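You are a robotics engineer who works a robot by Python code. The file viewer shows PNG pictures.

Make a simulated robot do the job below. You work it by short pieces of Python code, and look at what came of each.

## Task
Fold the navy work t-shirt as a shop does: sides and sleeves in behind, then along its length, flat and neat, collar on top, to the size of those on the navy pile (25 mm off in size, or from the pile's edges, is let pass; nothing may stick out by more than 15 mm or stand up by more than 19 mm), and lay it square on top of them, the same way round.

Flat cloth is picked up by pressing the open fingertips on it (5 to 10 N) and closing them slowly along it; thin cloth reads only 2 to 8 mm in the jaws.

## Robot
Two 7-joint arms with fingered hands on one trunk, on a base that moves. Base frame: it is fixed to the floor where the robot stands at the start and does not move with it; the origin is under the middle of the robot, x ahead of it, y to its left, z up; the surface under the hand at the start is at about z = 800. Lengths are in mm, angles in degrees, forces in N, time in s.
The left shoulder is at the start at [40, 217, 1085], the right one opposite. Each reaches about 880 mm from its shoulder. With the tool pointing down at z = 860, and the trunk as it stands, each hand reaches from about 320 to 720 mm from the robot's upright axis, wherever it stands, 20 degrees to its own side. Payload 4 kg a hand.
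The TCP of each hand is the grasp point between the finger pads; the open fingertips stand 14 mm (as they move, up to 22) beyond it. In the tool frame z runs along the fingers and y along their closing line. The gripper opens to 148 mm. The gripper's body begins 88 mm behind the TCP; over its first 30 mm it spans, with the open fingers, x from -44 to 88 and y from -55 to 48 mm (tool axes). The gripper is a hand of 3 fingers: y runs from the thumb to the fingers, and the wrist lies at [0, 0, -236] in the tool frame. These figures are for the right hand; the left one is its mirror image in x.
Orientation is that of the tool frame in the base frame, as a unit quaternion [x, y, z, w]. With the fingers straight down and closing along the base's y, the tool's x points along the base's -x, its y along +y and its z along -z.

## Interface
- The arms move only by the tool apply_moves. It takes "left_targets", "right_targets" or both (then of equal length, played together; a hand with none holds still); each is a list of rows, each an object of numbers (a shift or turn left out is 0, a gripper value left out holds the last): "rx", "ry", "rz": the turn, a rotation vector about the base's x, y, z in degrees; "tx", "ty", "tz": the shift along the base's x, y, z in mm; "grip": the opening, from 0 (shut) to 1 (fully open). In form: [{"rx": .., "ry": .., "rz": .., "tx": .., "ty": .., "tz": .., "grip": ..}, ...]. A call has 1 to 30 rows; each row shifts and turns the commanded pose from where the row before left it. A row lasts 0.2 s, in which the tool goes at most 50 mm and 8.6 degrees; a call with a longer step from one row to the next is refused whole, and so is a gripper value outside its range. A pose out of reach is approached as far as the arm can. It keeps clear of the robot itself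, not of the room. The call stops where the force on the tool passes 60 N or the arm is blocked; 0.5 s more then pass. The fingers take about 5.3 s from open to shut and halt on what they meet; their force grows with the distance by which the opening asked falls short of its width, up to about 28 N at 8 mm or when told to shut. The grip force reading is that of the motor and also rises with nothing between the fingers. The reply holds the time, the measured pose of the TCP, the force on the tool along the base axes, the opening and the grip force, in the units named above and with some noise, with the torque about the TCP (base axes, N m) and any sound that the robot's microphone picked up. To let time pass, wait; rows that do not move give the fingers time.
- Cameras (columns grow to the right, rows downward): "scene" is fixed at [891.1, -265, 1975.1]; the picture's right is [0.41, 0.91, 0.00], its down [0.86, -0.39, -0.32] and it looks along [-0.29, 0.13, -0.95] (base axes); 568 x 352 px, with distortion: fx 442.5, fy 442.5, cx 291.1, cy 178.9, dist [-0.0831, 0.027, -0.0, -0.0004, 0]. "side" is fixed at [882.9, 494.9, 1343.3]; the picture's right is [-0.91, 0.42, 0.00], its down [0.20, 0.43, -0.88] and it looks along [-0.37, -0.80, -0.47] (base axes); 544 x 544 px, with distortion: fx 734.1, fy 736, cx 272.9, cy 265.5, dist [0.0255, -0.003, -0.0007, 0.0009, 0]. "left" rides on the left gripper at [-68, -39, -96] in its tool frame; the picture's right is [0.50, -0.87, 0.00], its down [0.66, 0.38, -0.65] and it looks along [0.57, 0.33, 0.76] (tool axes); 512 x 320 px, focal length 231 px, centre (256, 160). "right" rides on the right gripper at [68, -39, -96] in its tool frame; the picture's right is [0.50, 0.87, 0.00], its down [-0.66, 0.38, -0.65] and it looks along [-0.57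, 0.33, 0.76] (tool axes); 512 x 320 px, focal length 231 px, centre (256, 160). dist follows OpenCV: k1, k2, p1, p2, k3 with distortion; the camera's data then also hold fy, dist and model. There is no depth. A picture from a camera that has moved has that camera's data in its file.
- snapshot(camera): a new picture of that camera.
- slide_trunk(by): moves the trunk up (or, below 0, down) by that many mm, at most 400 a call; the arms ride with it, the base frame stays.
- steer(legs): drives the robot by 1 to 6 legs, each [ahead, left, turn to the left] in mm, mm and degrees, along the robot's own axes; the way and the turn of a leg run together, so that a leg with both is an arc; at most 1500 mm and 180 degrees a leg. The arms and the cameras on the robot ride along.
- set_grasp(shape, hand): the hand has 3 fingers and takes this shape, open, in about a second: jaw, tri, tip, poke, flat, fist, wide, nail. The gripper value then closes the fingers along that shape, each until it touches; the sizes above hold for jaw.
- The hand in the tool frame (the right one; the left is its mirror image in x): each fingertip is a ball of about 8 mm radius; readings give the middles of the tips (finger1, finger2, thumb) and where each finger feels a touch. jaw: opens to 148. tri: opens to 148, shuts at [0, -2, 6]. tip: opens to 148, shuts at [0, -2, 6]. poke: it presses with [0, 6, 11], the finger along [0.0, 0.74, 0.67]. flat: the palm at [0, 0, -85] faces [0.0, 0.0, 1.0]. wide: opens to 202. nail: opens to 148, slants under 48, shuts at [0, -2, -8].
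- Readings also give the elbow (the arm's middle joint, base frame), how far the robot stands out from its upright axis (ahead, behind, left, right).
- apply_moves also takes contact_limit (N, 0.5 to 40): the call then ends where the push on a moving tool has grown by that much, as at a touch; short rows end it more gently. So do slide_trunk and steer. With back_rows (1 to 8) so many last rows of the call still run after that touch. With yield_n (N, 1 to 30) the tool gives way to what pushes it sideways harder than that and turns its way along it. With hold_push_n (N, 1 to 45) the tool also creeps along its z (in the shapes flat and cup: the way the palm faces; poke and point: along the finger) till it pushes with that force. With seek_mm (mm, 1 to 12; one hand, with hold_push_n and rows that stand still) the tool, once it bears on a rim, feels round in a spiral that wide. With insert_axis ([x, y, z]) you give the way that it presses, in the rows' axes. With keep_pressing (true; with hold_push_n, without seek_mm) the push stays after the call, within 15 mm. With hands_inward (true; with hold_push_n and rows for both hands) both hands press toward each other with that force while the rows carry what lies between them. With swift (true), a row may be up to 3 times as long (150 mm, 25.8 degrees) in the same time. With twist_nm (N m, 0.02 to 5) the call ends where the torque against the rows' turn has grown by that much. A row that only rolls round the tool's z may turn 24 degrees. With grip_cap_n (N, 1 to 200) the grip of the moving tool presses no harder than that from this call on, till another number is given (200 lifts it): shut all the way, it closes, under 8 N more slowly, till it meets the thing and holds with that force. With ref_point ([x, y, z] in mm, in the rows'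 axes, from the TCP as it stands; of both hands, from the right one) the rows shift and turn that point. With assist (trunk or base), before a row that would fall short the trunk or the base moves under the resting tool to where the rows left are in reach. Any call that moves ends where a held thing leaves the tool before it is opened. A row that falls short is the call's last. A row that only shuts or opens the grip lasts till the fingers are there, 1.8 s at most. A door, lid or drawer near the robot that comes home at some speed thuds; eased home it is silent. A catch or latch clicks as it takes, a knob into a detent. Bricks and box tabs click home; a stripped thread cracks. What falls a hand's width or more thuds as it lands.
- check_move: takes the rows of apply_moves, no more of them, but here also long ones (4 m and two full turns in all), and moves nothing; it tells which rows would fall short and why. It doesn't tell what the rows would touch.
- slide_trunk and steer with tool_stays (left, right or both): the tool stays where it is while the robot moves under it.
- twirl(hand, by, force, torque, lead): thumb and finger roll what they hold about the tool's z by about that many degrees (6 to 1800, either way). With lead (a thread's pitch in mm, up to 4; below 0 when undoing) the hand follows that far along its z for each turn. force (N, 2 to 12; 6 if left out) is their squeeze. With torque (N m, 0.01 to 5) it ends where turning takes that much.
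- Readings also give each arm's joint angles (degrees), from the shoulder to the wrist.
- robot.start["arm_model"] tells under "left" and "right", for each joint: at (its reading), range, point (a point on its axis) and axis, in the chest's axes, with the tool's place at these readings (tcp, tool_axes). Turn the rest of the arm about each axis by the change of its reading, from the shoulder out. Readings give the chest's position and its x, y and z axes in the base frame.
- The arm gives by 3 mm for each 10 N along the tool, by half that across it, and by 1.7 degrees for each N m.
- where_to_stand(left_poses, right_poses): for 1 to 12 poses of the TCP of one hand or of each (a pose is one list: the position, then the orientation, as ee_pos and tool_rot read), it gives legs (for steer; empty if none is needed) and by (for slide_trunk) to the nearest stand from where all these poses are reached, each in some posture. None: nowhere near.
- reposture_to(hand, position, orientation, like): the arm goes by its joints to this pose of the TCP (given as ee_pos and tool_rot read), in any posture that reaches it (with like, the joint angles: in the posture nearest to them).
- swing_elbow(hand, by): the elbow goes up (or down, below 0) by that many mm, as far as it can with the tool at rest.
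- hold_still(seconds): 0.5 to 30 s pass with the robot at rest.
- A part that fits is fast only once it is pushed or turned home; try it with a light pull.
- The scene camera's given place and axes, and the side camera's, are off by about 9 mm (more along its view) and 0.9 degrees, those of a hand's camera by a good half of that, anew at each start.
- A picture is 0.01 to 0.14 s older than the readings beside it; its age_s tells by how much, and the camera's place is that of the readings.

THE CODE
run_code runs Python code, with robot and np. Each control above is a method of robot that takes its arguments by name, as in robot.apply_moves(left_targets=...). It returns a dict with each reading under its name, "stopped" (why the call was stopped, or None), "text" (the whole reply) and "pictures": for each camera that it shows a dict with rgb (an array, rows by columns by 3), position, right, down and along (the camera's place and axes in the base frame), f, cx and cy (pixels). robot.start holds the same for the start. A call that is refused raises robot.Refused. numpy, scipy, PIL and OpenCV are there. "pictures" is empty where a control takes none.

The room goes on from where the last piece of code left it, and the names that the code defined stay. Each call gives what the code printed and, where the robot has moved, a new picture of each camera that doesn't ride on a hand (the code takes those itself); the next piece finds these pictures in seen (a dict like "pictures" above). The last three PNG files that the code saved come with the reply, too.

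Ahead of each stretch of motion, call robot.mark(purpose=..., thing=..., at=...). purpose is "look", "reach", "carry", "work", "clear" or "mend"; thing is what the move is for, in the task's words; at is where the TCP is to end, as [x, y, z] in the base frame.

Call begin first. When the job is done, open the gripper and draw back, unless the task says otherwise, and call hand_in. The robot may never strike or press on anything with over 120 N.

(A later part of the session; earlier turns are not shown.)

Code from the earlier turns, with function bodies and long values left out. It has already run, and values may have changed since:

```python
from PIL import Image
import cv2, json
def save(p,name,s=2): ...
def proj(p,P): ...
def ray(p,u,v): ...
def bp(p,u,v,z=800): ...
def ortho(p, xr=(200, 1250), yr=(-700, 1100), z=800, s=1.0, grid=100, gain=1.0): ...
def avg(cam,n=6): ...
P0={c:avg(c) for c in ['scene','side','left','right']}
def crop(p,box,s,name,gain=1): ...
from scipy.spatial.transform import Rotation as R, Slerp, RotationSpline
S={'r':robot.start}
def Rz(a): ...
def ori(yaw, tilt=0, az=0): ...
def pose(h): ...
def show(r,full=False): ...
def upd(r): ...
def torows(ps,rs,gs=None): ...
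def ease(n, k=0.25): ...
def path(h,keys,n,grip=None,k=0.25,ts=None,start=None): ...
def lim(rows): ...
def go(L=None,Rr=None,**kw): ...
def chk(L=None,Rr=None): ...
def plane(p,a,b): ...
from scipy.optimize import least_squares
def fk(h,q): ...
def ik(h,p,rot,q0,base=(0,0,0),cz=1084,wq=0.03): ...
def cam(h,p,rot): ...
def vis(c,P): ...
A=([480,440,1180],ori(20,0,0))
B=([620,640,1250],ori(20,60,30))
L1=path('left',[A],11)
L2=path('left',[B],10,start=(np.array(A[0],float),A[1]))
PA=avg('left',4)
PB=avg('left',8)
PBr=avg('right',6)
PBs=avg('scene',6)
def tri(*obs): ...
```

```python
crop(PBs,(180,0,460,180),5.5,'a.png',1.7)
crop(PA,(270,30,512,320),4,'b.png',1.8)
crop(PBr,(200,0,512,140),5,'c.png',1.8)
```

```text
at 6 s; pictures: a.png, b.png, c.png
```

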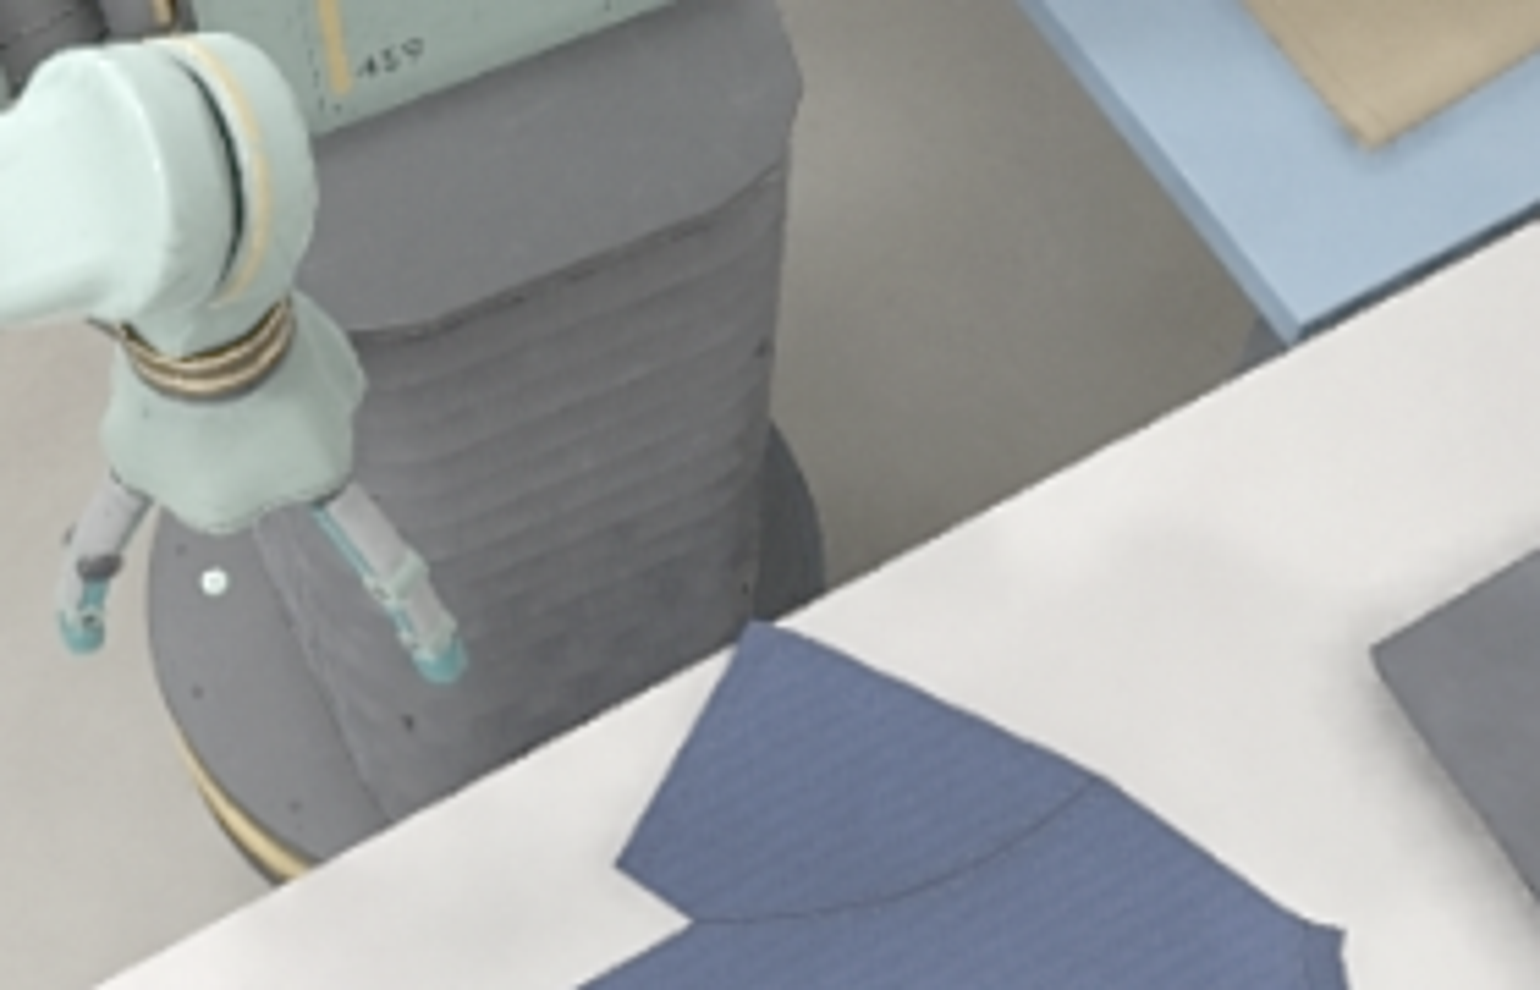

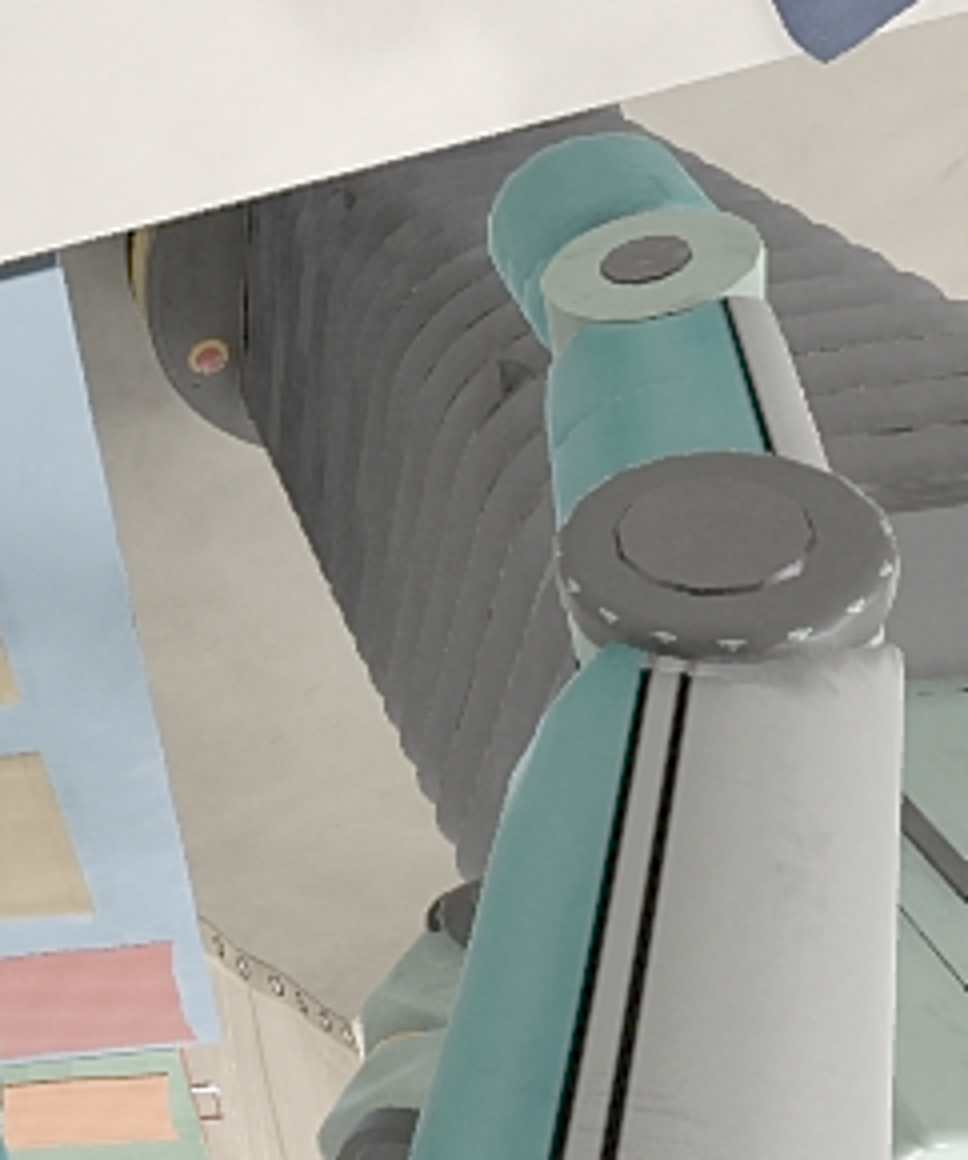

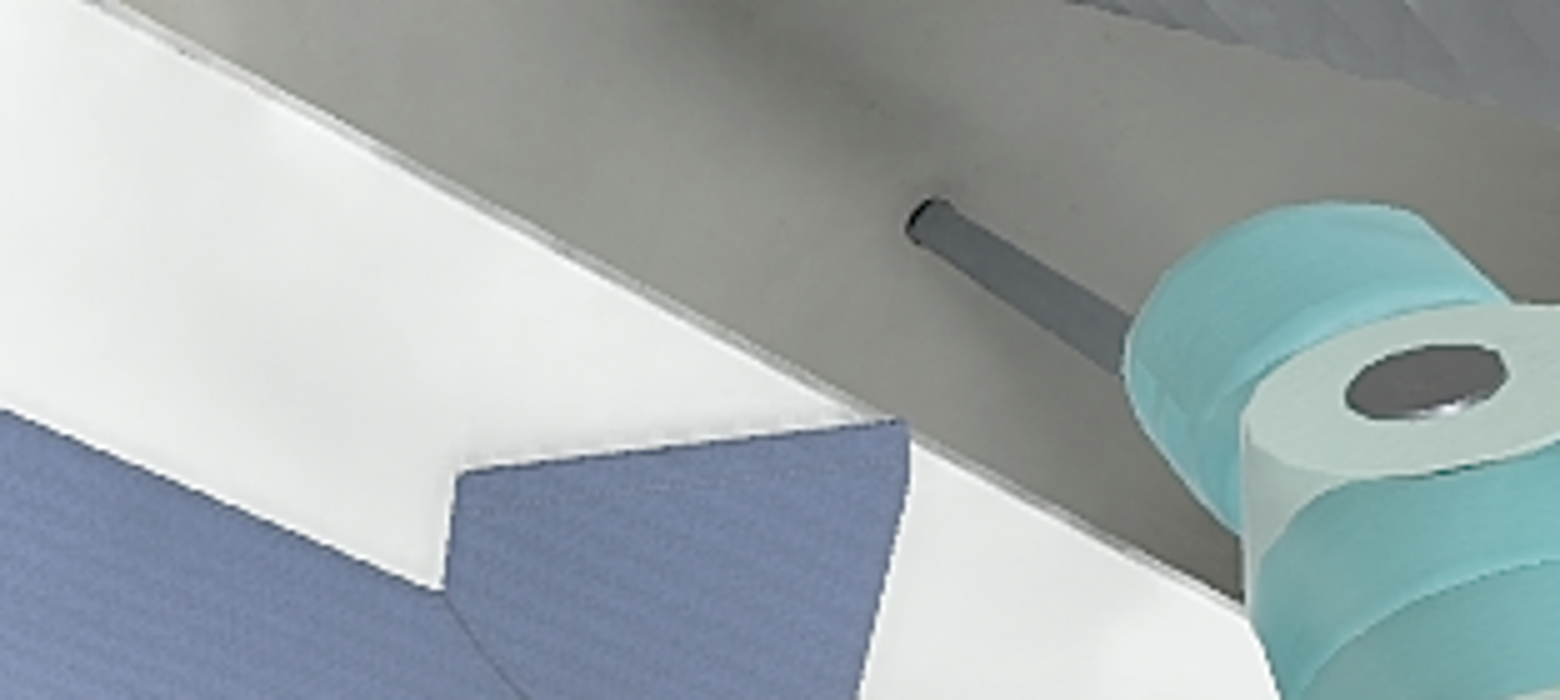

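```python
V={'s':('scene',PBs),'d':('side',P0['side']),'r':('right',PBr),'l':('left',P0['left']),'A':('left',PA),'B':('left',PB)}
F={
'hemN':dict(s=(523/3,722/3),r=(139/3,50/3),d=(201,265.5)),
'pitN':dict(s=(917/3,502/3),r=(866/3,356/3),d=(361,412)),
'cuffN':dict(s=(875/3,471/3),r=(875/3,283/3),d=(384,388),l=(843/2,23/2)),
'tipN':dict(s=(950/3,338/3),r=(1144/3,252/3),l=(680/2,245/2),A=(1428/3,137/3)),
'shN':dict(s=(1143/3,425/3),r=(1092/3,502/3),l=(425/2,150/2)),
'neckN':dict(s=(1273/3,507/3),r=(1041/3,620/3),l=(190/2,23/2)),
'neckF':dict(s=(1369/3,644/3),r=(946/3,703/3)),
'pitF':dict(s=(1217/3,982/3),r=(632/3,717/3)),
'cuffF':dict(s=(1226/3,1043/3),r=(605/3,739/3)),
'tipF':dict(s=(1417/3,1046/3),r=(685/3,793/3)),
'shF':dict(s=(1404/3,805/3)),
'hemF':dict(r=(201/3,617/3)),
'tabNR':dict(s=(381/3,654/3),d=(244,230)),
'blue':dict(s=(180+1297/5.5,328/5.5),l=(90+410/4.5,100+483/4.5),A=(856/3,290/3)),
'trNL':dict(s=(1493/3,232/3),A=(524/3,91/3)),
'trNR':dict(s=(1287/3,354/3),l=(254/2,261/2)),
'tabFL':dict(B=(210+22/8,30+353/8),r=(360+868/12,245+742/12)),
'logo1':dict(B=(210+470/8,30+600/8),r=(360+890/12,245+548/12)),
'logo2':dict(B=(210+468/8,30+782/8),r=(360+1065/12,245+480/12)),
'pN1':dict(B=(210+1095/8,30+745/8),r=(360+655/12,245+295/12)),
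'pN0':dict(B=(210+1123/8,30+765/8),r=(360+615/12,245+228/12)),
'pF0':dict(B=(210+1080/8,30+322/8),r=(360+275/12,245+410/12)),
'shorts':dict(s=(180+1372/5.5,153/5.5),A=(753/3,406/3),l=(90+385/4.5,100+627/4.5)),
}
flat={'hemN':2,'pitN':2,'cuffN':2,'shN':2,'neckN':2,'neckF':2,'pitF':2,'cuffF':2,'tipF':2,'shF':2,'hemF':2,'tabNR':0,'tabFL':0}
def tips(r,h): return np.array(r[h+'_ee_pos'])+R.from_quat(r[h+'_tool_rot']).apply(np.array(r[h+'_fingertips']))
tl=tips(robot.start,'left');tr=tips(robot.start,'right');print(tl.round(),tr.round())
known=[('scene',P0['scene'],tl[2],(1021/3,388/3)),('scene',P0['scene'],tl[0],(1203/3,401/3)),('scene',P0['scene'],tr[2],(582/3,345/3)),('scene',P0['scene'],tr[1],(778/3,361/3)),
 ('side',P0['side'],tl[0],(418.5,375)),('side',P0['side'],tl[2],(404.5,279)),('side',P0['side'],tr[1],(360.5,115.5)),
 ('right',P0['right'],tl[2],(688/2,463/2)),('right',P0['right'],tl[1],(890/2,464/2))]
for c,p,X,uv in known: print(c,proj(p,X).round(1),np.round(uv,1))
# table near edge pixels
edge=[('s',(180+95/5.5,988/5.5)),('s',(180+1538/5.5,223/5.5)),('s',(381/3,654/3)),('A',(302/3,417/3)),('A',(1270/3,167/3)),('l',(225/2,481/2)),('l',(1020/2,47/2)),('r',(200+105/5,0)),('r',(200+1240/5,600/5)),('d',(500,421))]
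cams=['scene','side','left','right']
def corr(p,c):
    M=np.array([p['right'],p['down'],p['along']],float).T
    u,_,vt=np.linalg.svd(M);M=u@vt
    q=dict(p);q['position']=np.array(p['position'])+M@c[:3];M2=M@R.from_rotvec(np.radians(c[3:])).as_matrix()
    q['right'],q['down'],q['along']=M2.T;return q
names=list(F)
X0=[]
for n in names:
    o=[(V[k][1],*uv) for k,uv in F[n].items()]
    X0.append(bp(*o[0]) if (n in flat or len(o)<2) else tri(*o)[0])
def unpack(x): return {c:x[6*i:6*i+6] for i,c in enumerate(cams)},x[24],x[25:27],x[27:].reshape(-1,3)
def res(x):
    C,zt,e,X=unpack(x);out=[]
    for c in cams:
        sp,sr=(5.5,0.55) if c in('scene','side') else (3,0.32)
        out+=list(C[c][:3]/sp)+list(C[c][3:]/sr)
    out.append((zt-800)/8)
    Vc={k:corr(p,C[c]) for k,(c,p) in V.items()}
    for n,Xi in zip(names,X):
        for k,uv in F[n].items(): out+=list((proj(Vc[k],Xi)-uv)/0.7)
        if n in flat: out.append((Xi[2]-zt-flat[n])/0.7)
    for c,p,Xk,uv in known: out+=list((proj(corr(p,C[c]),Xk)-uv)/1.5)
    for k,uv in edge:
        Y=bp(Vc[k],*uv,zt);out.append((Y[0]-(e[0]-e[1]*Y[1]))/2.0)
    return np.array(out)
s=least_squares(res,np.r_[np.zeros(24),800,378,0.098,np.ravel(X0)],loss='soft_l1')
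CAL,ZT,EDGE,X=unpack(s.x);print({k:v.round(2) for k,v in CAL.items()},ZT,EDGE,np.degrees(np.arctan(EDGE[1])),np.sqrt(np.mean(s.fun**2)),np.abs(s.fun).max())
FX=dict(zip(names,X))
for n in names: print(n,FX[n].round(1))
```

```text
[[ 603.  138. 1018.]
 [ 461.  138. 1018.]
 [ 531.   14. 1018.]] [[ 333. -164. 1116.]
 [ 475. -164. 1116.]
 [ 404. -286. 1115.]]
scene [335.4 131.4] [340.3 129.3]
scene [395.5 136.8] [401.  133.7]
scene [189.2 116.5] [194. 115.]
scene [253.7 121.7] [259.3 120.3]
side [411.6 370.8] [418.5 375. ]
side [398.5 276.6] [404.5 279. ]
side [356.8 112. ] [360.5 115.5]
right [339.5 223.9] [344.  231.5]
right [433.6 224.1] [445. 232.]
{'scene': array([ 1.46,  1.78, -0.67, -0.15, -0.86,  0.25]), 'side': array([-3.75, -0.18,  1.53,  0.28, -0.07,  0.28]), 'left': array([ 0.17, -3.7 ,  0.03,  0.75,  0.14,  0.09]), 'right': array([-0.74, -2.76, 16.82,  0.24,  0.03, -0.31])} 799.9631895049783 [3.82211490e+02 9.75682549e-02] 5.57261094429151 0.7187041628481068 5.605075139501157
hemN [ 556.1 -478.8  802.1]
pitN [514.5 -65.8 801.9]
cuffN [468.8 -90.9 802.5]
tipN [371.9  35.1 803.5]
shN [531.1 163.7 801.9]
neckN [658.  236.6 802. ]
neckF [810.3 250.3 802. ]
pitF [1010.1  -19.   801.8]
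cuffF [1057.3  -33.7  802. ]
tipF [1129.1  108.9  802. ]
shF [949.7 203.6 802. ]
hemF [1046.7 -430.9  802. ]
tabNR [ 440.9 -577.2  799.8]
blue [330.7 399.4 797. ]
trNL [499.4 577.6 825.5]
trNR [532.6 317.7 823.6]
tabFL [1026.8 1182.3  800. ]
logo1 [854.8 903.9 831.1]
logo2 [788.5 897.1 831.6]
pN1 [786.5 694.6 818.9]
pN0 [786.4 691.  799.2]
pF0 [931.7 709.1 799.1]
shorts [247.4 492.4 803.3]
at 6 s; pictures: none, as the robot has not moved
```

```python
def cc(name,p): return corr(p,CAL[name])
Vc={k:cc(c,p) for k,(c,p) in V.items()}
def sup(p,u,v):
    d=ray(p,u,v);o=p['position'];n=np.array([-d[1],d[0]]);n/=np.linalg.norm(n);h=n@o[:2]
    if h<0:n=-n;h=-h
    t=-(o[:2]@d[:2])/(d[:2]@d[:2]);return round(np.degrees(np.arctan2(n[1],n[0]))),round(h),round(o[2]+t*d[2])
for k,uvs in dict(s=[(180+802/5.5,90/5.5),(180+785/5.5,200/5.5),(180+765/5.5,450/5.5),(180+752/5.5,620/5.5),(180+250/5.5,530/5.5),(180+390/5.5,815/5.5),(180+148/5.5,620/5.5),(180+180/5.5,735/5.5),(180+825/5.5,580/5.5)],
  A=[(270+268/4,30+450/4),(270+455/4,30+860/4),(270+625/4,30+112/4),(270+930/4,30+290/4),(270+128/4,30+260/4),(270+165/4,30+375/4)],
  d=[(517,420),(541,290)],r=[(200+1075/5,0),(200+1555/5,130/5)],l=[(90+950/4.5,100+230/4.5),(90+1060/4.5,100+700/4.5),(90+1095/4.5,100+870/4.5)]).items():
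    for uv in uvs: print(k,np.round(uv),sup(Vc[k],*uv))
print('leg foot',bp(Vc['r'],200+925/5,222/5,0), 'leg top',sup(Vc['r'],200+1120/5,345/5))
TH=np.degrees(np.arctan(EDGE[1]));ea=np.array([np.cos(np.radians(TH)),np.sin(np.radians(TH)),0]);eb=np.array([-ea[1],ea[0],0])
O=np.array([EDGE[0]-EDGE[1]*401,401,0])
def T(P): P=np.asarray(P,float);return np.stack([(P-O)@ea,(P-O)@eb,P[...,2]],-1)
def W(a,b,z): return O+a*ea+b*eb+np.array([0,0,z])
for n in names: print(n,T(FX[n]).round(1))
print('leg',T(bp(Vc['r'],200+925/5,222/5,0)),'robot',T([0,0,0]))
for n,uv,z in [('NF',(135,1105),826),('FF',(140,455),828),('FC',(890,148),828),('NC',(990,970),824),('neckN',(1095,745),826),('neckF',(1035,290),826),('NC0',(1000,985),803),('FC0',(945,172),805)]:
    print(n,T(bp(Vc['B'],210+uv[0]/8,30+uv[1]/8,z)).round())
print('blue edge',[T(bp(Vc['A'],u/3,v/3,797)).round() for u,v in [(856,290),(910,550),(975,868)]])
```

```text
s [326.  16.] (60, 219, 858)
s [323.  36.] (60, 214, 757)
s [319.  82.] (60, 215, 471)
s [317. 113.] (60, 215, 209)
s [225.  96.] (-96, 166, 419)
s [251. 148.] (-99, 120, -169)
s [207. 113.] (-90, 258, 383)
s [213. 134.] (-90, 270, 198)
s [330. 105.] (57, 269, 316)
A [337. 142.] (111, 197, 473)
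A [384. 245.] (111, 200, 946)
A [426.  58.] (-32, 243, 415)
A [502. 102.] (-33, 236, 751)
A [302.  95.] (105, 263, -28)
A [311. 124.] (105, 269, 300)
d [517 420] (-48, 229, 583)
d [541 290] (-48, 230, 818)
r [415.   0.] (20, 240, 605)
r [511.  26.] (20, 243, 856)
l [301. 151.] (78, 180, 416)
l [326. 256.] (78, 184, 835)
l [333. 293.] (77, 187, 921)
leg foot [ 2.88197066e+02  4.42801313e+02 -2.27373675e-13] leg top (5, 323, 866)
hemN [ 126.5 -896.3  802.1]
pitN [ 125.3 -481.3  801.9]
cuffN [  77.3 -501.8  802.5]
tipN [  -6.9 -367.   803.5]
shN [ 164.1 -254.4  801.9]
neckN [ 297.4 -194.2  802. ]
neckF [ 450.4 -195.4  802. ]
pitF [ 623.  -482.8  801.8]
cuffF [ 668.6 -502.   802. ]
tipF [ 753.9 -367.1  802. ]
shF [ 584.6 -255.4  802. ]
hemF [ 619.5 -896.3  802. ]
tabNR [   2.3 -983.1  799.8]
blue [-1.25e+01 -4.00e-01  7.97e+02]
trNL [172.8 160.6 825.5]
trNR [ 180.6 -101.3  823.6]
tabFL [756.4 711.2 800. ]
logo1 [558.1 450.8 831.1]
logo2 [491.4 450.5 831.6]
pN1 [469.9 249.1 818.9]
pN0 [469.4 245.6 799.2]
pF0 [615.8 249.5 799.1]
shorts [-86.4 100.2 803.3]
leg [-5.05709356e+01  4.69339249e+01 -2.27373675e-13] robot [-380.40513284 -365.78868675    0.        ]
NF [391. 599. 826.]
FF [663. 610. 828.]
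FC [678. 298. 828.]
NC [406. 281. 824.]
neckN [467. 248. 826.]
neckF [614. 257. 826.]
NC0 [406. 283. 803.]
FC0 [680. 287. 805.]
blue edge [array([-13.,  -0., 797.]), array([-295.,    1.,  797.]), array([-1098.,     5.,   797.])]
at 6 s; pictures: none, as the robot has not moved
```

```python
print(S['r']['time_s'], S['r']['left_ee_pos'])
def OT(yaw,tilt=0,az=0): return ori(yaw+TH,tilt,az+TH)   # orientation given in the table's frame
def Wb(a,b,h): 
    p=W(a,b,0);return (p[0],p[1],h+TH)
def leg_to(a,b,h,frm=None):
    x,y,t=S['r']['robot x, y, heading'] if frm is None else frm
    X,Y,H=Wb(a,b,h);d=Rz(-t).apply([X-x,Y-y,0])[:2];th=np.radians(H-t)
    Vm=np.eye(2) if abs(th)<1e-6 else np.array([[np.sin(th),-(1-np.cos(th))],[1-np.cos(th),np.sin(th)]])/th
    v=np.linalg.solve(Vm,d);return [float(v[0]),float(v[1]),float(H-t)]
def baseT():
    x,y,t=S['r']['robot x, y, heading'];return np.r_[T([x,y,0])[:2],t-TH].round(1)
def tipz(w): 
    r=w/2+8;return 6-81.6+np.sqrt(89.6**2-(r-45)**2)+8
def trial(h,poses,base,cz=1084,q=None):
    q=S['r'][h+'_joint angles'] if q is None else q
    for p,o in poses:
        q,e1,e2,pts=ik(h,W(*p),o,q,Wb(*base),cz);print(' ',h,p,q.round(),'err',round(e1),round(e2),'elbow',T(pts[3]).round())
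    return q
bs=(-445,-650,0)
ql=trial('left',[((42,-396,822),OT(122)),((-173,-396,850),OT(122)),((20,-396,1010),OT(122)),((217,-396,840),OT(122))],bs,q=robot.start['left_joint angles'])
qr=trial('right',[((151,-860,822),OT(90)),((-64,-860,850),OT(90)),((20,-860,900),OT(90)),((108,-860,840),OT(90))],bs)
bs=(-245,-600,-12)
trial('left',[((495,-396,822),OT(58,18,0)),((495,-396,822),OT(90,18,0))],bs,q=ql)
trial('right',[((380,-860,822),OT(90))],bs,q=qr)
print(leg_to(-445,-650,0))
```

```text
6.1 [619.6, 640.6, 1250.6]
  left (42, -396, 822) [  82.   48.  -83.  104. -132.  113.   51.] err 0 0 elbow [-139. -183. 1050.]
  left (-173, -396, 850) [  80.   62.  -78.  141. -125.  118.   71.] err 30 4 elbow [-210. -124. 1058.]
  left (20, -396, 1010) [ 107.   47.  -85.  102. -122.  132.   42.] err 0 0 elbow [-147. -186. 1169.]
  left (217, -396, 840) [  89.   21.  -89.   42. -126.  109.   17.] err 0 0 elbow [ -54. -328. 1079.]
  right (151, -860, 822) [  90.   30.  -97.   72. -119.  101.   11.] err 0 0 elbow [  -74. -1023.  1086.]
  right (-64, -860, 850) [  91.   50.  -92.  129. -124.  108.   44.] err 0 0 elbow [ -148. -1127.  1090.]
  right (20, -860, 900) [  98.   44.  -92.  109. -120.  112.   29.] err 0 0 elbow [ -125. -1099.  1125.]
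  right (108, -860, 840) [  92.   36.  -95.   86. -121.  104.   18.] err 0 0 elbow [  -91. -1055.  1093.]
  left (495, -396, 822) [  86.   38.  -90.   62. -127.   85.  -19.] err 0 0 elbow [ 179. -260. 1064.]
  left (495, -396, 822) [  84.   38.  -85.   62. -131.   88.   11.] err 0 0 elbow [ 178. -260. 1055.]
  right (380, -860, 822) [  89.    6.  -96.   34. -117.  103.  -17.] err 0 0 elbow [ 105. -907. 1076.]
[-51.01538297875936, -284.9107784946447, 5.57261094429151]
at 6 s; pictures: none, as the robot has not moved
```

```python
# pinch points (table frame): the two fingers 8 mm inside the edge, thumb further in
w0=52; r0=w0/2+8
cuff=np.array([77.3+6.9,-501.8+367.0]);cuff/=np.linalg.norm(cuff);nin=np.array([-cuff[1],cuff[0]])
gL=np.array([-6.9,-367.0])+cuff*54+nin*(9+r0/2); gR=np.array([126.5+9+r0/2,-896.3+9+r0*0.866])
yL=90+np.degrees(np.arctan2(nin[1],nin[0]));print(gL,gR,yL,tipz(w0))
robot.mark(purpose='reach',thing='navy work t-shirt (near sleeve and hem corner)',at=[float(v) for v in W(*gL,824)])
r=upd(robot.steer(legs=[leg_to(-455,-680,0)]));show(r);print(baseT())
L=path('left',[(W(gL[0]+20,gL[1]+120,1020),OT(95,10,30)),(W(*gL,870),OT(yL))],24,grip=w0/148)
Rr=path('right',[(W(gR[0]-15,gR[1],980),OT(60)),(W(*gR,870),OT(90))],24,grip=w0/148)
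print(lim(L),lim(Rr));r=chk(L,Rr)
```

```text
[  43.75935693 -399.02545168] [ 152.5   -857.856] 121.99009821991386 21.322213197828134
t 8.7 stopped None
  left [509.4, 377.3, 1251.2] zyx [ 16.6 -58.4  16.3] F [0.1, -1.8, 3.2] w 147.8 gf 0.0 elb [100.0, 209.0, 1236.0]
  right [378.8, -483.6, 1121.5] zyx [ 5.8 -0.   0.1] F [-0.2, 0.4, -0.4] w 147.8 gf 0.1 elb [287.0, -724.0, 1244.0]
  base [-45.0, -321.2, 5.7] chest [-39.1, -320.0, 1084.2] out [670.0, 280.0, 700.0, 500.0]
[-4.564e+02 -6.811e+02  1.000e-01]
(np.float64(32.2), np.float64(6.4)) (np.float64(21.5), np.float64(4.6))
every row is in reach
left fingertips at the last pose, as now bent (base frame): [[350.0, 40.0, 864.0], [436.0, -73.0, 864.0], [490.0, 59.0, 864.0]]
right fingertips at the last pose, as now bent (base frame): [[543.0, -513.0, 865.0], [530.0, -372.0, 865.0], [659.0, -430.0, 865.0]]
at 9 s; pictures: scene, side
```

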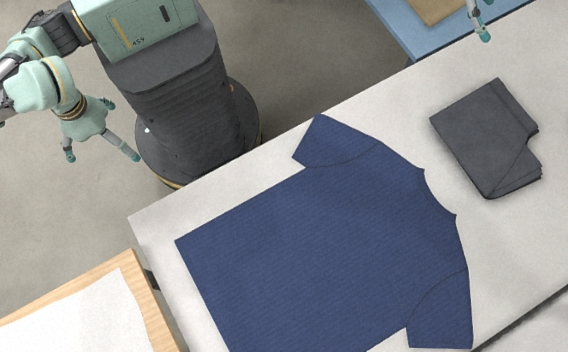

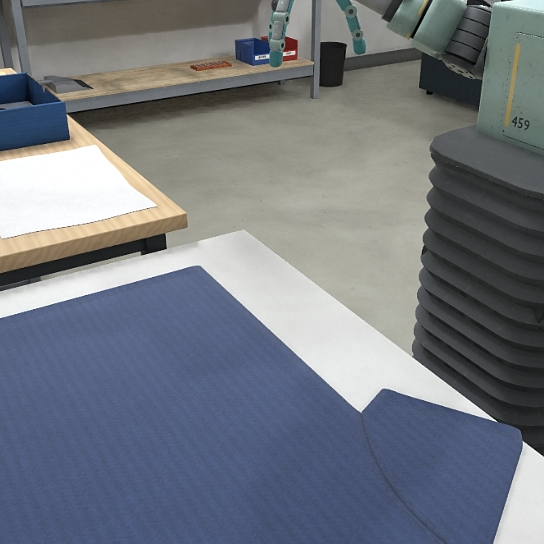

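```python
TRs=avg('scene',4);TRd=avg('side',4);TRbase=list(S['r']['robot x, y, heading'])
r=go(L,Rr);print(r['left_fingertips'],r['right_fingertips'])
def look(c,n=3): return cc(c,avg(c,n))
def orthoT(p,ar=(-150,800),br=(-1050,-100),z=802,s=1.2,grid=50,gain=1.5,marks=()):
    A_,B_=np.meshgrid(np.arange(ar[1],ar[0],-1/s),np.arange(br[1],br[0],-1/s),indexing='ij')
    P=O+A_[...,None]*ea+B_[...,None]*eb+np.array([0,0,z])
    uv=np.nan_to_num(proj(p,P)-0.5,nan=-10).astype(np.float32)
    im=cv2.remap(p['rgb'],uv[...,0],uv[...,1],cv2.INTER_CUBIC)
    im=np.ascontiguousarray((255*np.clip((im/255.)**(1/gain),0,1)).astype(np.uint8))
    if grid:
        ov=im.copy()
        for x in range(int(np.ceil(ar[0]/grid))*grid,ar[1],grid):
            k=int(round((ar[1]-x)*s));cv2.line(ov,(0,k),(im.shape[1],k),(255,80,0),1)
        for y in range(int(np.ceil(br[0]/grid))*grid,br[1],grid):
            k=int(round((br[1]-y)*s));cv2.line(ov,(k,0),(k,im.shape[0]),(255,80,0),1)
        im=cv2.addWeighted(im,0.78,ov,0.22,0)
        for x in range(int(np.ceil(ar[0]/grid))*grid,ar[1],grid): cv2.putText(im,str(x),(2,int((ar[1]-x)*s)-2),0,0.45,(255,0,0),1)
        for y in range(int(np.ceil(br[0]/grid))*grid,br[1],grid): cv2.putText(im,str(y),(int((br[1]-y)*s)+2,12),0,0.42,(255,0,0),1)
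    for m in marks: cv2.circle(im,(int((br[1]-m[1])*s),int((ar[1]-m[0])*s)),max(3,int(3*s)),(255,255,0),1)
    return im
def sv(im,n): Image.fromarray(im).save(n)
pl=look('left');pr=look('right')
tl=T(tips(S['r'],'left'));tr=T(tips(S['r'],'right'));print(tl.round(),tr.round())
sv(np.hstack([orthoT(pl,(-60,180),(-540,-300),s=3,marks=tl),orthoT(pr,(40,280),(-980,-740),s=3,marks=tr)]),'a.png')
sv(np.hstack([pl['rgb'],pr['rgb']]),'b.png')
crop(TRd,(380,0,544,260),4,'c.png',1.4)
```

```text
t 14.8 stopped None
  left [425.5, 8.5, 870.1] zyx [ 1.275e+02 -2.000e-01  1.000e-01] F [5.1, 1.3, 5.5] w 52.5 gf 0.1 elb [205.0, 184.0, 1109.0]
  right [577.1, -438.3, 871.6] zyx [95.7 -0.   0.2] F [-2.8, -0.5, 4.1] w 51.2 gf 0.0 elb [369.0, -631.0, 1123.0]
  base [-45.0, -321.2, 5.7] chest [-37.7, -319.4, 1084.2] out [680.0, 280.0, 550.0, 420.0]
[[-28.9, 16.3, 5.9], [28.7, 17.3, 6.1], [-0.7, -34.3, 5.0]] [[29.5, 17.5, 5.6], [-29.5, 17.0, 5.5], [0.1, -34.2, 5.7]]
[[  15. -383.  864.]
 [  44. -432.  864.]
 [  73. -380.  865.]] [[ 134. -888.  866.]
 [ 134. -829.  866.]
 [ 186. -858.  866.]]
at 15 s; pictures: scene, side, a.png, b.png, c.png
```

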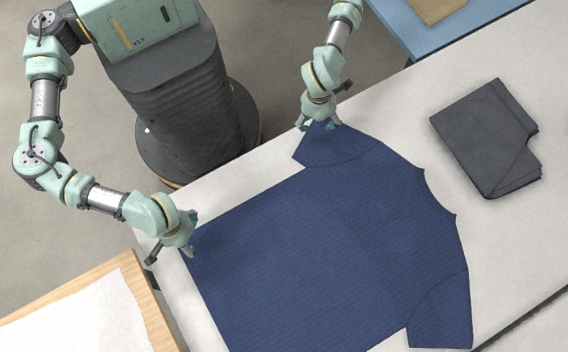

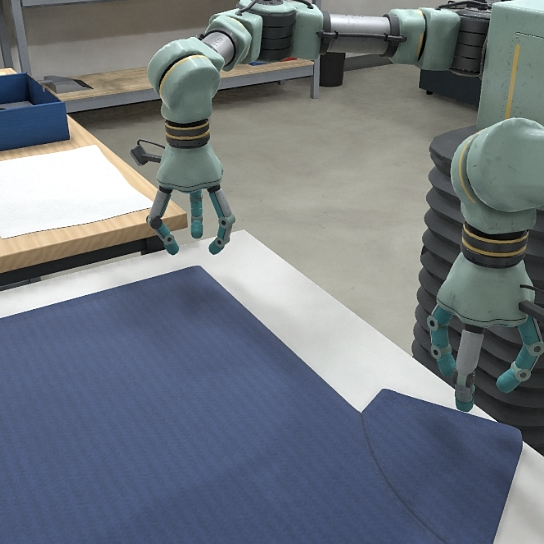

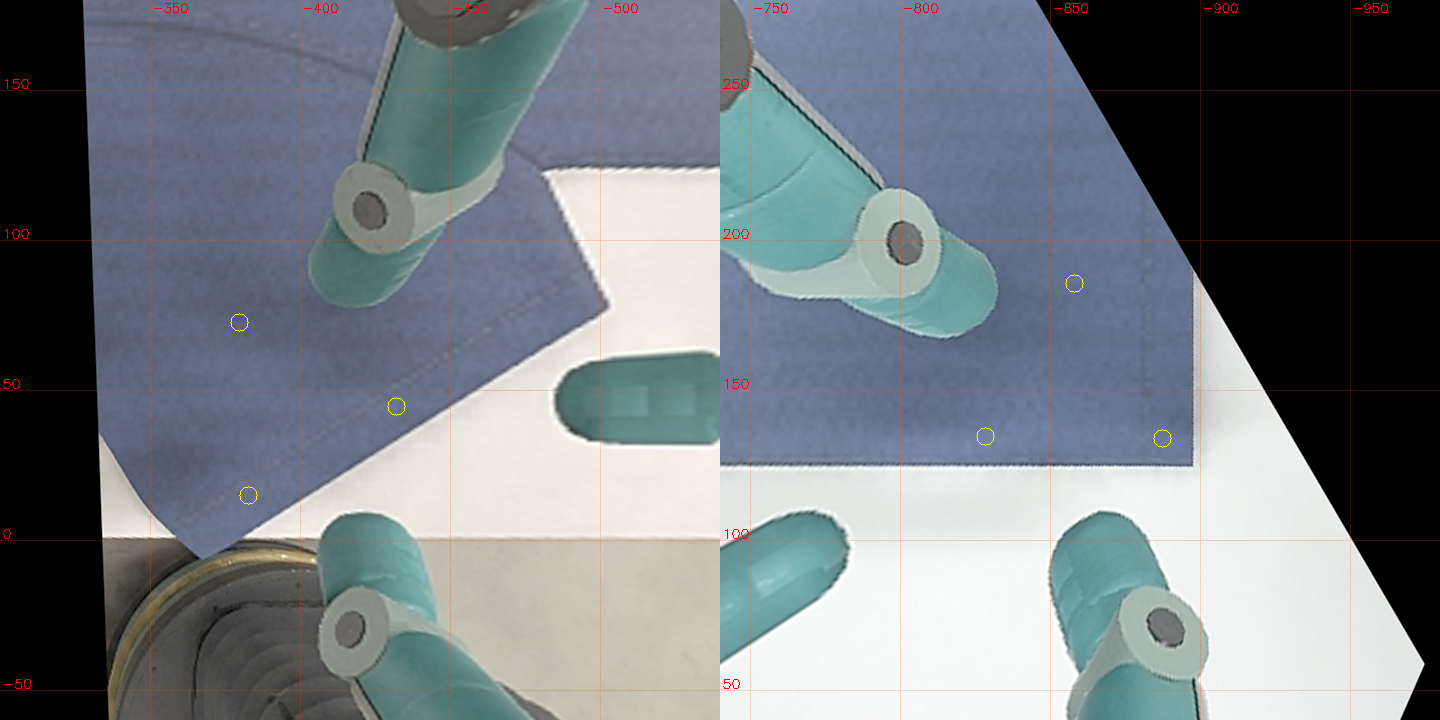

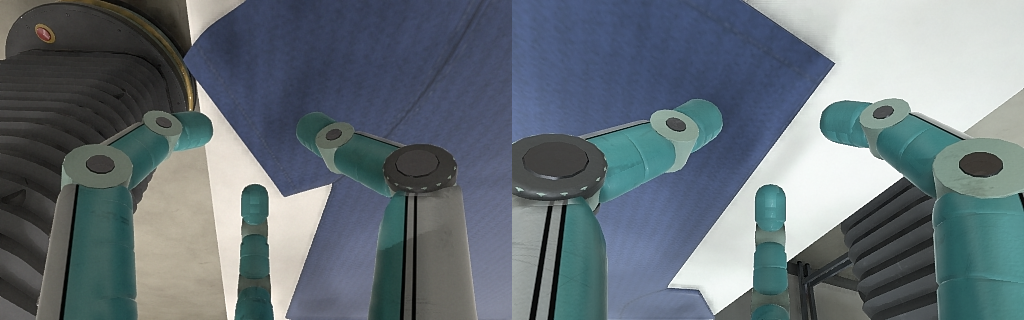

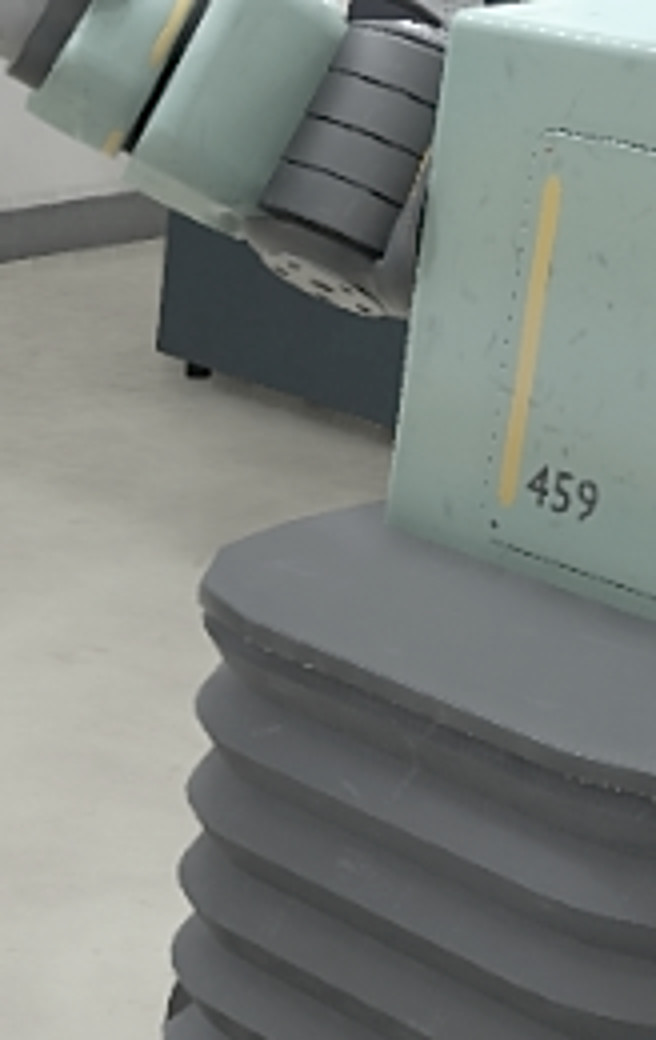

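```python
r=robot.snapshot(camera='side');print(r['text'])
r=upd(robot.hold_still(seconds=0.5));show(r)
```

```text
taken
t 15.3 stopped None
  left [425.5, 8.6, 870.0] zyx [ 1.275e+02 -2.000e-01  1.000e-01] F [5.0, 1.4, 5.2] w 52.5 gf 0.1 elb [204.0, 184.0, 1109.0]
  right [577.4, -438.2, 871.1] zyx [95.7 -0.   0.3] F [-2.6, -0.6, 4.5] w 51.2 gf 0.1 elb [369.1, -630.0, 1122.0]
  base [-45.0, -321.2, 5.7] chest [-37.6, -319.4, 1084.2] out [680.0, 280.0, 550.0, 420.0]
at 15 s; pictures: scene, side
```

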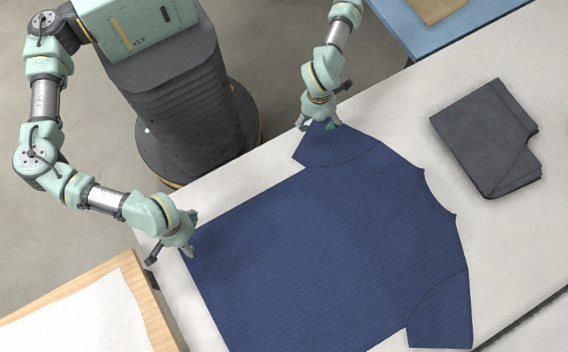

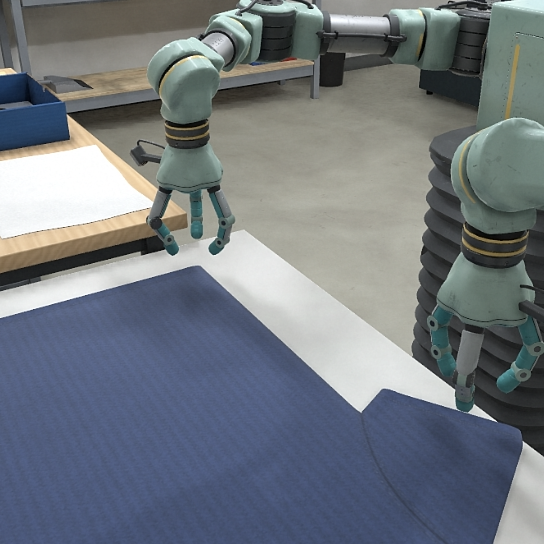

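```python
Z0={h:np.array(S['r'][h+'_contact_force']) for h in ['left','right']}
L=path('left',[(W(*gL,820),OT(yL))],4);Rr=path('right',[(W(*gR,820),OT(90))],4)
go(L,Rr)
r=go([{}]*6,[{}]*6,hold_push_n=7);print(r['text'])
```

```text
t 16.7 stopped None
  left [425.2, 7.9, 819.9] zyx [127.5   0.3   0. ] F [4.7, 1.6, 5.4] w 52.5 gf 0.0 elb [205.0, 185.0, 1081.0]
  right [578.4, -438.2, 820.4] zyx [95.7  0.3 -0.1] F [-2.8, -1.1, 4.5] w 51.2 gf 0.0 elb [372.0, -629.0, 1092.0]
  base [-45.0, -321.2, 5.7] chest [-37.6, -319.4, 1084.2] out [680.0, 280.0, 550.0, 420.0]
t 18.0 stopped None
  left [424.9, 8.1, 818.6] zyx [127.5   0.3   0. ] F [5.3, 1.3, 5.3] w 52.5 gf 0.1 elb [204.0, 185.0, 1080.0]
  right [578.2, -438.0, 817.7] zyx [95.7  0.3 -0.1] F [-3.0, -1.3, 4.5] w 51.2 gf 0.0 elb [372.0, -629.0, 1090.0]
  base [-45.0, -321.2, 5.7] chest [-37.7, -319.4, 1084.2] out [680.0, 280.0, 550.0, 420.0]
time_s: 18.0
left_ee_pos: [424.9, 8.1, 818.6]
left_tool_rot: [0.897, -0.442, 0.002, 0.001]
left_contact_force: [5.3, 1.3, 5.3]
left_mean force: [5.03, 1.52, 5.51]
left_wrist_torque: [-0.26, 0.83, -0.07]
left_gripper_width: 52.5
left_finger_force: 0.1
left_shape: jaw
left_fingertips: [[-28.9, 16.3, 5.9], [28.7, 17.3, 6.1], [-0.7, -34.3, 5.0]]
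left_joint angles: [89.3, 50.3, -94.0, 101.6, -123.7, 102.9, 51.3]
left_elbow: [204.0, 185.0, 1080.0]
right_ee_pos: [578.2, -438.0, 817.7]
right_tool_rot: [0.741, -0.671, 0.003, 0.001]
right_contact_force: [-3.0, -1.3, 4.5]
right_mean force: [-2.94, -1.15, 4.65]
right_wrist_torque: [0.12, -0.31, -0.01]
right_gripper_width: 51.2
right_finger_force: 0.0
right_shape: jaw
right_fingertips: [[29.5, 17.5, 5.6], [-29.5, 17.0, 5.5], [0.1, -34.2, 5.7]]
right_joint angles: [91.6, 25.7, -98.9, 70.2, -116.9, 99.4, 13.6]
right_elbow: [372.0, -629.0, 1090.0]
left joints allow a turn about the tool's z of: [230.0, -150.0]
right joints allow a turn about the tool's z of: [180.0, -190.0]
trunk travel left (down, up): [-255.0, 251.0]
robot x, y, heading: [-45.0, -321.2, 5.7]
stands out: [680.0, 280.0, 550.0, 420.0]
chest position: [-37.7, -319.4, 1084.2]
chest axes: [[0.995, 0.0993, -0.005], [-0.0994, 0.9951, -0.0006], [0.0049, 0.0011, 1.0]]
at 18 s; pictures: scene, side
```

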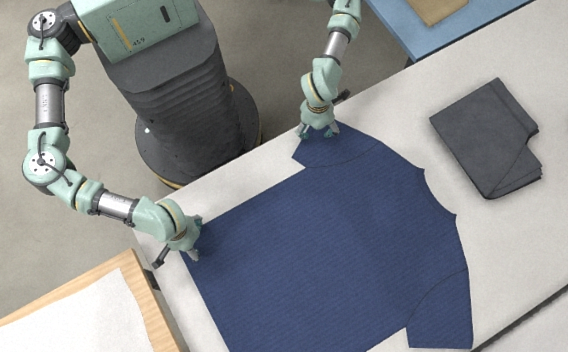

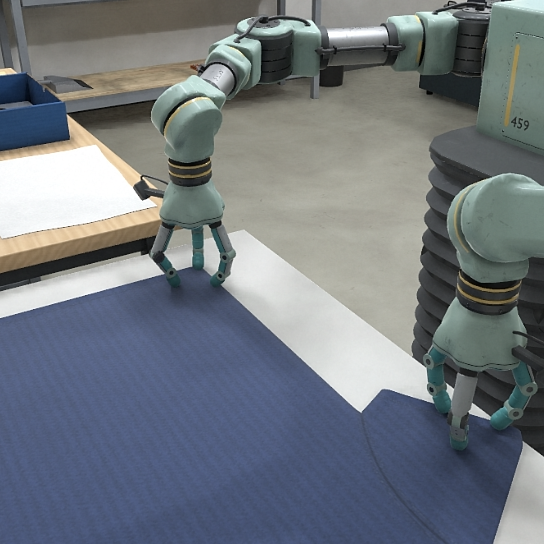

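```python
r=go([{}]*6,[{}]*6,hold_push_n=12.5)
print([l for l in r['text'].split('\n') if 'finger' in l or 'touch' in l or 'mean' in l])
```

```text
t 19.9 stopped None
  left [424.9, 7.6, 816.2] zyx [127.7   0.3   0. ] F [5.1, 2.3, 13.9] w 53.1 gf 0.1 elb [205.0, 184.0, 1078.0]
  right [578.5, -437.9, 816.4] zyx [95.8  0.3 -0.4] F [-2.6, -2.0, 12.8] w 52.1 gf 0.1 elb [372.0, -628.0, 1088.0]
  base [-45.0, -321.2, 5.7] chest [-39.4, -319.8, 1084.3] out [680.0, 280.0, 550.0, 420.0]
['left_mean force: [5.04, 1.83, 10.26]', 'left_finger_force: 0.1', 'left_fingertips: [[-28.9, 16.3, 5.9], [28.7, 17.3, 6.1], [0.5, -34.4, 6.3]]', 'right_mean force: [-2.7, -1.82, 10.43]', 'right_finger_force: 0.1', 'right_fingertips: [[29.5, 17.5, 5.6], [-29.5, 17.0, 5.5], [0.1, -34.2, 5.7]]']
at 20 s; pictures: scene, side
```

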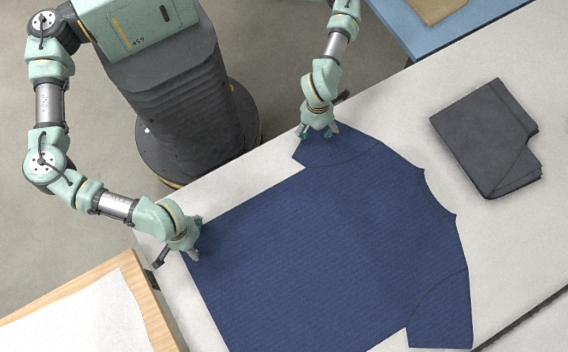

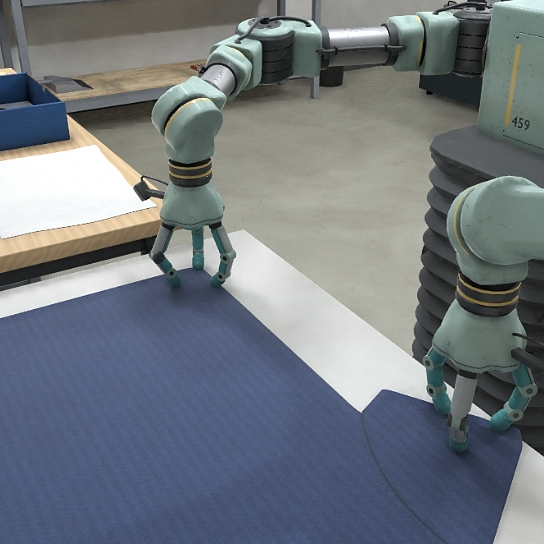

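```python
def closing(w,step=4.5,tail=4):
    ws=list(np.arange(w-step,12,-step))+[0]*tail
    return [{'grip':float(x/148)} for x in ws]
C=closing(52)
r=go(C,C,hold_push_n=12.5)
def ft(r): print([l for l in r['text'].split('\n') if 'finger' in l or 'touch' in l or 'sound' in l])
ft(r)
def hands(name='a.png',s=1.6,gain=1.5):
    global pl,pr
    pl=look('left',2);pr=look('right',2)
    im=np.hstack([pl['rgb'],pr['rgb']]);im=(255*(im/255.)**(1/gain)).astype(np.uint8);save(im,name,s)
hands()
sd=look('side');crop(sd,(100,200,544,500),3.5,'b.png',1.5)
```

```text
t 24.5 stopped None
  left [425.4, 8.1, 812.8] zyx [127.6   0.4  -0.2] F [5.4, 1.7, 12.5] w 18.2 gf 28.3 elb [205.0, 184.0, 1076.0]
  right [578.4, -437.7, 813.0] zyx [95.5  0.  -0.6] F [-1.5, -0.3, 12.4] w 19.1 gf 27.6 elb [371.0, -630.0, 1086.0]
  base [-45.0, -321.1, 5.7] chest [-39.1, -319.5, 1084.3] out [670.0, 280.0, 550.0, 420.0]
['left_finger_force: 28.3', 'left_fingertips: [[-8.1, 4.9, 2.1], [8.4, 3.6, 2.2], [-0.3, -10.0, 1.2]]', 'right_finger_force: 27.6', 'right_fingertips: [[8.4, 4.0, 2.7], [-8.0, 4.3, 2.3], [-0.2, -10.7, 2.3]]']
at 25 s; pictures: scene, side, a.png, b.png
```

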